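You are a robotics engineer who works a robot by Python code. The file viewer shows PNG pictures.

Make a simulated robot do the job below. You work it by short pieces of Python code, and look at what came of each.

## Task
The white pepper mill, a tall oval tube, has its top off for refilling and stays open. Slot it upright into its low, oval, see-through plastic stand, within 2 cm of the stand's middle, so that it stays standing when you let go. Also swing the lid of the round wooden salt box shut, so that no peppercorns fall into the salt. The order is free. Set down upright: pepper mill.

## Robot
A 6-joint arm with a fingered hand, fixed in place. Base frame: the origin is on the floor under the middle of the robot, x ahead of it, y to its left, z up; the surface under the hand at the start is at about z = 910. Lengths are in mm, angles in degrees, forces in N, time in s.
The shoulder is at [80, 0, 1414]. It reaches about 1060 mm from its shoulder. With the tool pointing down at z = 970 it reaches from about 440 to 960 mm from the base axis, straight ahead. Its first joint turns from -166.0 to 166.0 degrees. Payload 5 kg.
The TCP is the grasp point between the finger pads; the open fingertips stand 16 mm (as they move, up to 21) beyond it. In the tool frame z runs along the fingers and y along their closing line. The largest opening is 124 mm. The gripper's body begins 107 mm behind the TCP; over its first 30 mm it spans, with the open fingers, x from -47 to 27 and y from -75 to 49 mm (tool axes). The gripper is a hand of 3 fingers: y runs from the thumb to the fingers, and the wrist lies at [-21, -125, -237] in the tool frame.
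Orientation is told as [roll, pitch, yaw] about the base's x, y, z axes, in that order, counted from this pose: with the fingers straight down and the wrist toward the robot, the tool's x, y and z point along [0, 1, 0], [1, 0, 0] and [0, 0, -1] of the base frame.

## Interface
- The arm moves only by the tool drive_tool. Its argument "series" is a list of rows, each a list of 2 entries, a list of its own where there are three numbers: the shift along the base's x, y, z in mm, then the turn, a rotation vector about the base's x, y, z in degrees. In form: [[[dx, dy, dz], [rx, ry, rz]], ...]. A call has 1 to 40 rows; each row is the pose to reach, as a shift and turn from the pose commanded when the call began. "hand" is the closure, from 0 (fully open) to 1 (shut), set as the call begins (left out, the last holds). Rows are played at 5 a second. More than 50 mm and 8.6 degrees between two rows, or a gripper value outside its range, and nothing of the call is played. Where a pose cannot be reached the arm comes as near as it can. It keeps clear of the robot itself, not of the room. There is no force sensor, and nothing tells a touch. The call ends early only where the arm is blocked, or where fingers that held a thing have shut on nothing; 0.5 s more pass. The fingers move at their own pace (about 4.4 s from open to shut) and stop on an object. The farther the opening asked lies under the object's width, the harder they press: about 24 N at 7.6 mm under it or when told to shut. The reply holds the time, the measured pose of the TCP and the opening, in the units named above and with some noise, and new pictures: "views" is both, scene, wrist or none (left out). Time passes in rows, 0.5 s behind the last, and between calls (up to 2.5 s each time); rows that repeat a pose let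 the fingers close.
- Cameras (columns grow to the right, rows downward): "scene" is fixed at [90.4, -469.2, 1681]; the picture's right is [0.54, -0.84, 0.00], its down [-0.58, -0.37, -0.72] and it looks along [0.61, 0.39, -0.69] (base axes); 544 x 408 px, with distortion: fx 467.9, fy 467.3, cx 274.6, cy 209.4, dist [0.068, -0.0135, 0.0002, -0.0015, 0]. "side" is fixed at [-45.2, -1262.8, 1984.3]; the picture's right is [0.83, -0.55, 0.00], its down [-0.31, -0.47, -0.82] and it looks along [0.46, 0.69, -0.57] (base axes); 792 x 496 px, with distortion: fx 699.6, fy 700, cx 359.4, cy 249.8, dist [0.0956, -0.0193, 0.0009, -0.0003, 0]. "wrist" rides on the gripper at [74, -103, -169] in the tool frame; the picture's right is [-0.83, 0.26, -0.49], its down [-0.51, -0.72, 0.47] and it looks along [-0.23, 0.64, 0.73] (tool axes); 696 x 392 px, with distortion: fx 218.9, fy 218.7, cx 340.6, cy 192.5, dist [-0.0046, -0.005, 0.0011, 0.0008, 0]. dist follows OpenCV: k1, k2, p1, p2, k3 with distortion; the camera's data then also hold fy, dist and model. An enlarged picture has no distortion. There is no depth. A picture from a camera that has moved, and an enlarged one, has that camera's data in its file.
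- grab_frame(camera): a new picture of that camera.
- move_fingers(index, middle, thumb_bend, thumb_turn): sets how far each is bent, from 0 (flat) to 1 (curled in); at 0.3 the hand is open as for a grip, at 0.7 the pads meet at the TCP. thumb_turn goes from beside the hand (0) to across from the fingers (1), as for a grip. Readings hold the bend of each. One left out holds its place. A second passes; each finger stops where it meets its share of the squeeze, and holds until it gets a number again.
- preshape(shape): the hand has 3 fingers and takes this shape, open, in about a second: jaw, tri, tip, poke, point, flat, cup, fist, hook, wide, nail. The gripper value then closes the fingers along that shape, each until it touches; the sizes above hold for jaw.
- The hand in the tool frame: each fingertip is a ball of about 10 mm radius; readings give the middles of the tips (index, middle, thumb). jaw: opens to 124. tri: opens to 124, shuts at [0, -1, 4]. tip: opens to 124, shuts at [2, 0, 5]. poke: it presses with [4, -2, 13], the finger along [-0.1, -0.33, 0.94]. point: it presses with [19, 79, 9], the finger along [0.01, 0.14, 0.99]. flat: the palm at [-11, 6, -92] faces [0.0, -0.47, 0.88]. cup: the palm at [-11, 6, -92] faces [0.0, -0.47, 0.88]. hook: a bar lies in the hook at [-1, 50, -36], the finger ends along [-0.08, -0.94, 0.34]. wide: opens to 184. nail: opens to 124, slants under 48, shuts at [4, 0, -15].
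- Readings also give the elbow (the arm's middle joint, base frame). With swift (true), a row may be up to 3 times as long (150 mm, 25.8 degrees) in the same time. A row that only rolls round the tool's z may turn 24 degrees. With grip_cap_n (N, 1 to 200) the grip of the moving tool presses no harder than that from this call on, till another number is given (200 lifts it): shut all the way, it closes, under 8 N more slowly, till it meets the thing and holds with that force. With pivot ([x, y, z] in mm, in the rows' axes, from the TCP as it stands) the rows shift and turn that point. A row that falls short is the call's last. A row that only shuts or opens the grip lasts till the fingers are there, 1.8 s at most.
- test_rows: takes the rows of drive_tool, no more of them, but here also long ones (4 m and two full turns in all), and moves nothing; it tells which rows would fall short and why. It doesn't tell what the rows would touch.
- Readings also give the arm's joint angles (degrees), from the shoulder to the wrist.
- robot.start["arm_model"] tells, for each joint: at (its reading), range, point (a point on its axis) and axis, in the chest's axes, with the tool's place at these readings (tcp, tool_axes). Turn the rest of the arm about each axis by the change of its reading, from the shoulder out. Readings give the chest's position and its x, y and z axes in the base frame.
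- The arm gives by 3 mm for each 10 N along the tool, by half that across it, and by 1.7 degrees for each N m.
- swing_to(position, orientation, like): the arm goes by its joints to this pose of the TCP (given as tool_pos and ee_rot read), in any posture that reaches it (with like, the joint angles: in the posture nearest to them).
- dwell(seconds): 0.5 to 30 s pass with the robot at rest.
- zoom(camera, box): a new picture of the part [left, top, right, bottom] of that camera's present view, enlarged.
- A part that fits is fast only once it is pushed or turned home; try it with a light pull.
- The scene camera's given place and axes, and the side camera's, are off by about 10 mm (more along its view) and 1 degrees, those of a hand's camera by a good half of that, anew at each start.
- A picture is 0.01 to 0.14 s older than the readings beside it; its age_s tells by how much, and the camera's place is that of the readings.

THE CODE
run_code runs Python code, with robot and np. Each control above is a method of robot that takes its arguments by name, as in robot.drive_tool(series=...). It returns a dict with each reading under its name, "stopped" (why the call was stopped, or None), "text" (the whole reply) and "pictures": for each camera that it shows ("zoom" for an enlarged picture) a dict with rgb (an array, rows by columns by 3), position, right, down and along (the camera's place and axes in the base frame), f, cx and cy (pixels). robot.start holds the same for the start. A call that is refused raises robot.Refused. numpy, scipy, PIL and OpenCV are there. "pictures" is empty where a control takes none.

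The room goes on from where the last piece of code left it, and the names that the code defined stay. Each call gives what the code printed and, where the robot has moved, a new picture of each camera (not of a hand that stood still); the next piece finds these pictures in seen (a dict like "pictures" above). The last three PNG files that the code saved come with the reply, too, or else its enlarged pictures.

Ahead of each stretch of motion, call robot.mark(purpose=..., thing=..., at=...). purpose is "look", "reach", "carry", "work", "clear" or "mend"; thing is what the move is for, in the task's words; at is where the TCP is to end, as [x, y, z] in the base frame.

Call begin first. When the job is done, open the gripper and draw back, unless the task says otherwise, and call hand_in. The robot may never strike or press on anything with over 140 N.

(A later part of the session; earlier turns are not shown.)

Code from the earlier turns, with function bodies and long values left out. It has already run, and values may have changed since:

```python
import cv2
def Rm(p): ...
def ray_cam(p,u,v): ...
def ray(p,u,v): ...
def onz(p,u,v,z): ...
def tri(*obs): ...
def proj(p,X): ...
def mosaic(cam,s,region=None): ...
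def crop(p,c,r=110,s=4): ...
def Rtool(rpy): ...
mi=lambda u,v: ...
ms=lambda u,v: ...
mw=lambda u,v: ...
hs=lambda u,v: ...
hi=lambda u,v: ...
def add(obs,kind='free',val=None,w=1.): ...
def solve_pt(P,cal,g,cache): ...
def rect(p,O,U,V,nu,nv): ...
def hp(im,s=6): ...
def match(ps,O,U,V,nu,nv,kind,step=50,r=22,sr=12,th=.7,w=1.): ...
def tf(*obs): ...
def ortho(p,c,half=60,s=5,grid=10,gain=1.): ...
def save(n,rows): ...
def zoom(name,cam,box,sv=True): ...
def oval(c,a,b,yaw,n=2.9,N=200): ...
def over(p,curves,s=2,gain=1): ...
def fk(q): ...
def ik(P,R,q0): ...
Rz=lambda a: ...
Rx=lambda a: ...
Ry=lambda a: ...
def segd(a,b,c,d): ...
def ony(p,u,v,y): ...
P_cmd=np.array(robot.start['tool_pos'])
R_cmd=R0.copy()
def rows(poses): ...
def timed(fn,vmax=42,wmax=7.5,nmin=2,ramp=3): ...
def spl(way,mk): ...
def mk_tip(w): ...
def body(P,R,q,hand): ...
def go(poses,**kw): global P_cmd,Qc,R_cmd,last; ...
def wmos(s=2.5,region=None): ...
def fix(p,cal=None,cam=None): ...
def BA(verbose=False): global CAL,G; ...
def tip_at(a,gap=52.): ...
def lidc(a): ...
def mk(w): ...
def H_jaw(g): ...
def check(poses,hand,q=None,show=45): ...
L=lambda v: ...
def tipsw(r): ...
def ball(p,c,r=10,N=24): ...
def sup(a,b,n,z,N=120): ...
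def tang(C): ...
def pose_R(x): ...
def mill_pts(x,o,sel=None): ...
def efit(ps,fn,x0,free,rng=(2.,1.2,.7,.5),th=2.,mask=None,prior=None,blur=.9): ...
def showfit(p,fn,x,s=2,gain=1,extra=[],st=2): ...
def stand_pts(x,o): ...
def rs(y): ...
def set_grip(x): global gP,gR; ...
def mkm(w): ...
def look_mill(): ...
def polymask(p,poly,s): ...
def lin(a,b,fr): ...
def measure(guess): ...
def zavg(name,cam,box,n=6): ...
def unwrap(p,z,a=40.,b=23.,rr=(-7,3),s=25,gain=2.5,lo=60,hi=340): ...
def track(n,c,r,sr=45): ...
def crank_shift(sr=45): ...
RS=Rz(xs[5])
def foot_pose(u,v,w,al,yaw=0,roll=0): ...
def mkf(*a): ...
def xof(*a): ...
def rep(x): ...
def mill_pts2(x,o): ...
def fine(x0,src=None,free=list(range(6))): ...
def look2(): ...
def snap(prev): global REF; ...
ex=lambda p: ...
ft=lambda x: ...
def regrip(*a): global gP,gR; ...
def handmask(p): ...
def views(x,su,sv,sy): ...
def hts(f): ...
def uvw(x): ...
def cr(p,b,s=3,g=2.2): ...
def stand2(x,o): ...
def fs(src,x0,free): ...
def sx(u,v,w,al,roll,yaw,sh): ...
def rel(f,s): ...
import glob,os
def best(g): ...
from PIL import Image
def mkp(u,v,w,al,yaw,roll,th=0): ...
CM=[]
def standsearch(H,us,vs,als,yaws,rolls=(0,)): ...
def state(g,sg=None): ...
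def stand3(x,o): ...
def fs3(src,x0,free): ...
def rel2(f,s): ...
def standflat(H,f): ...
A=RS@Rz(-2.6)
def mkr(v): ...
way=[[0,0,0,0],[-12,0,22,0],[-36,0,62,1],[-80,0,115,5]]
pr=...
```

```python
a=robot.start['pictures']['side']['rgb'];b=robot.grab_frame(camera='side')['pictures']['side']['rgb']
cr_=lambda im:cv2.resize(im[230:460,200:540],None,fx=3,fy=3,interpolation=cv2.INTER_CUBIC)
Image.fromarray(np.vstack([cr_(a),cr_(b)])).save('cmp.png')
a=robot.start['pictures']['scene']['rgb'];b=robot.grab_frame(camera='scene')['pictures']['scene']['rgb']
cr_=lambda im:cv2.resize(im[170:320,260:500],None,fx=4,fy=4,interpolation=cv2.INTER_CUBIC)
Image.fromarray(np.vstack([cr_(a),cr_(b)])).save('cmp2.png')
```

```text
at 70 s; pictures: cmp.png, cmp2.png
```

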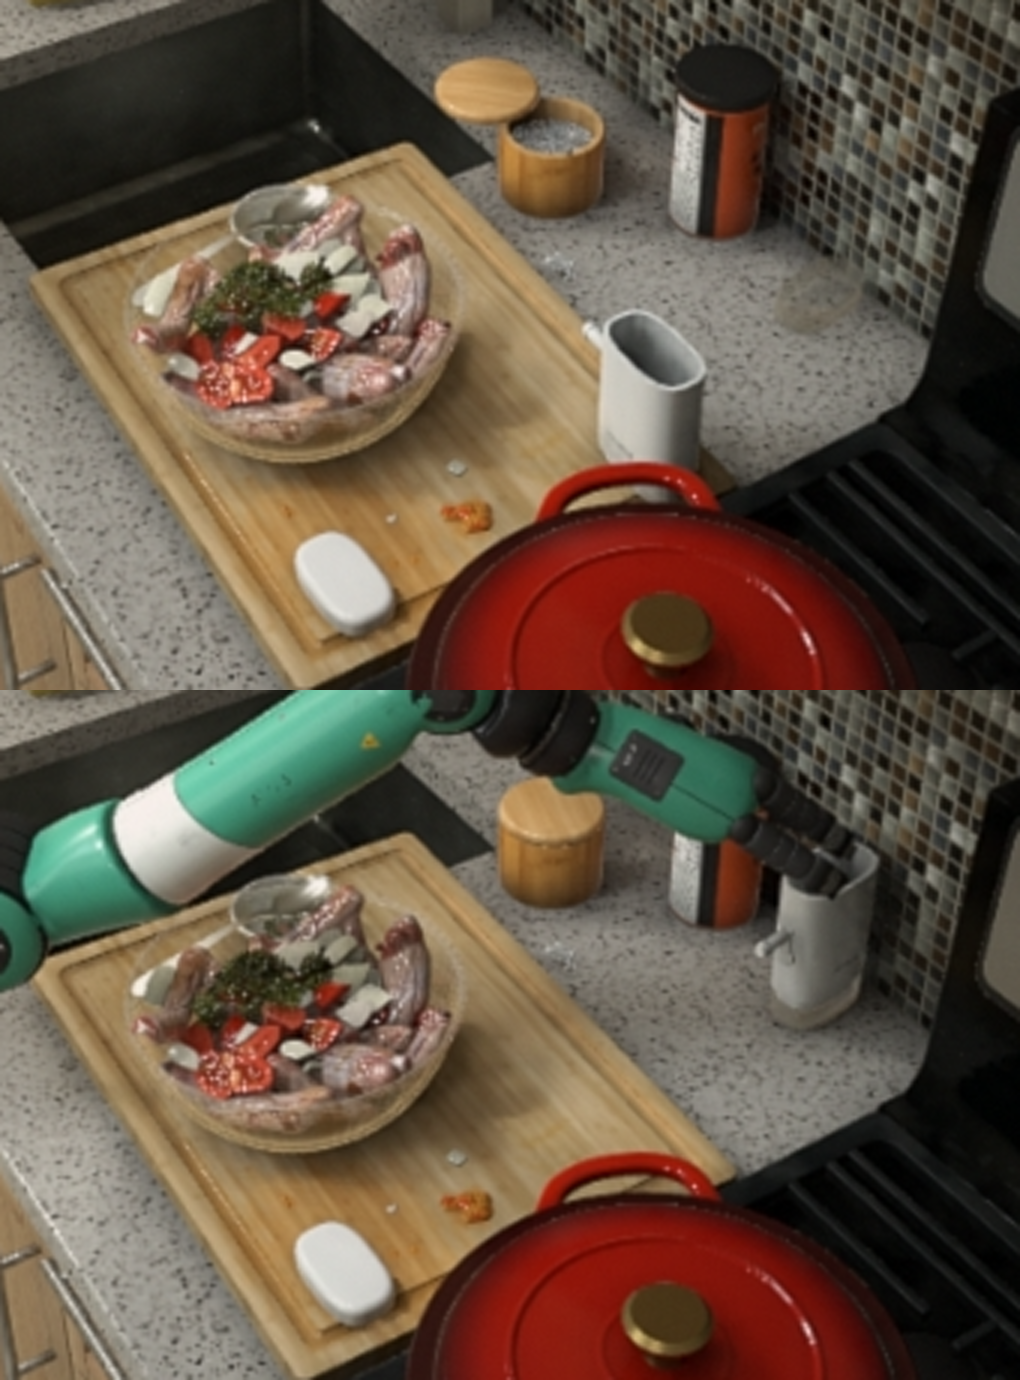

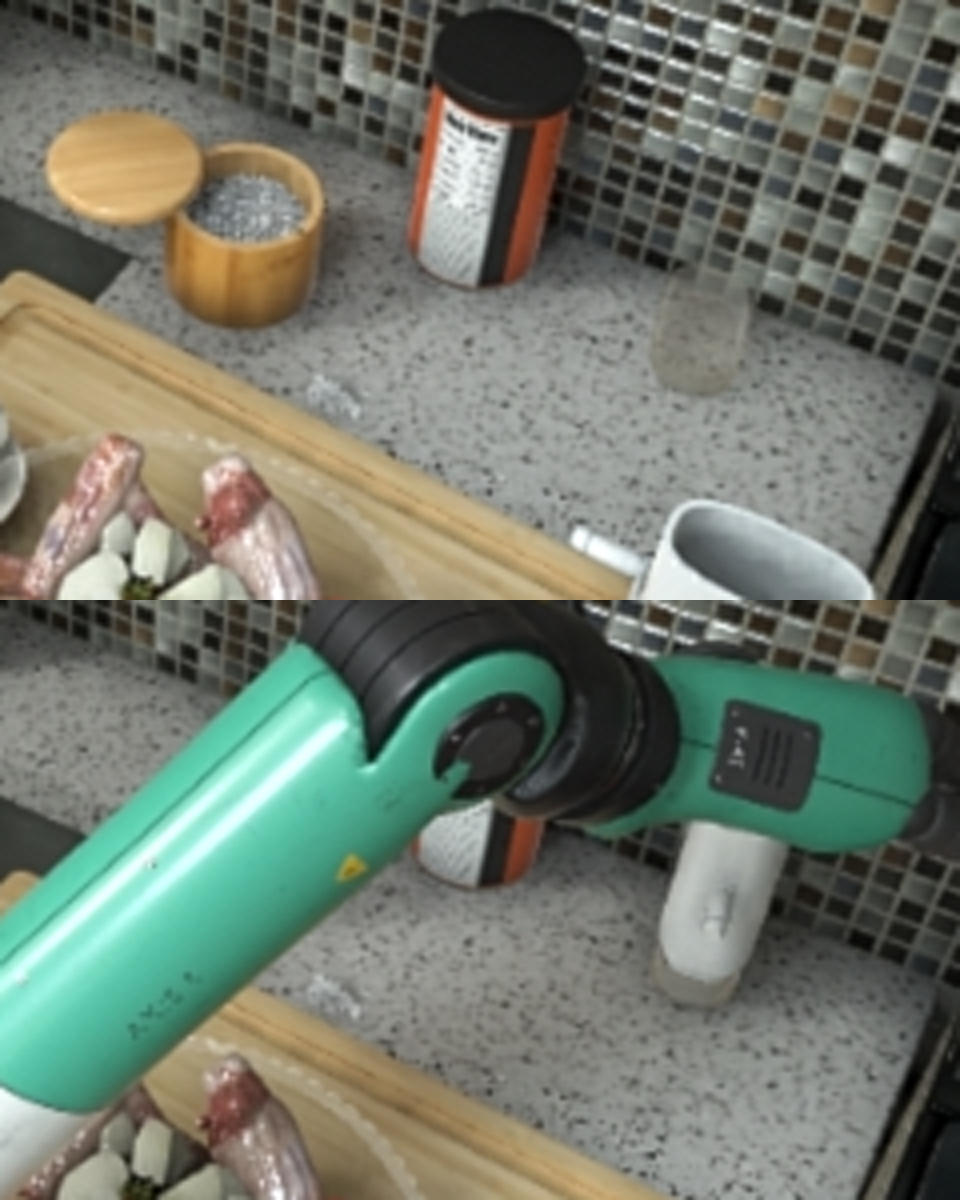

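Request:
hand_in()

```text
Handed in.
```

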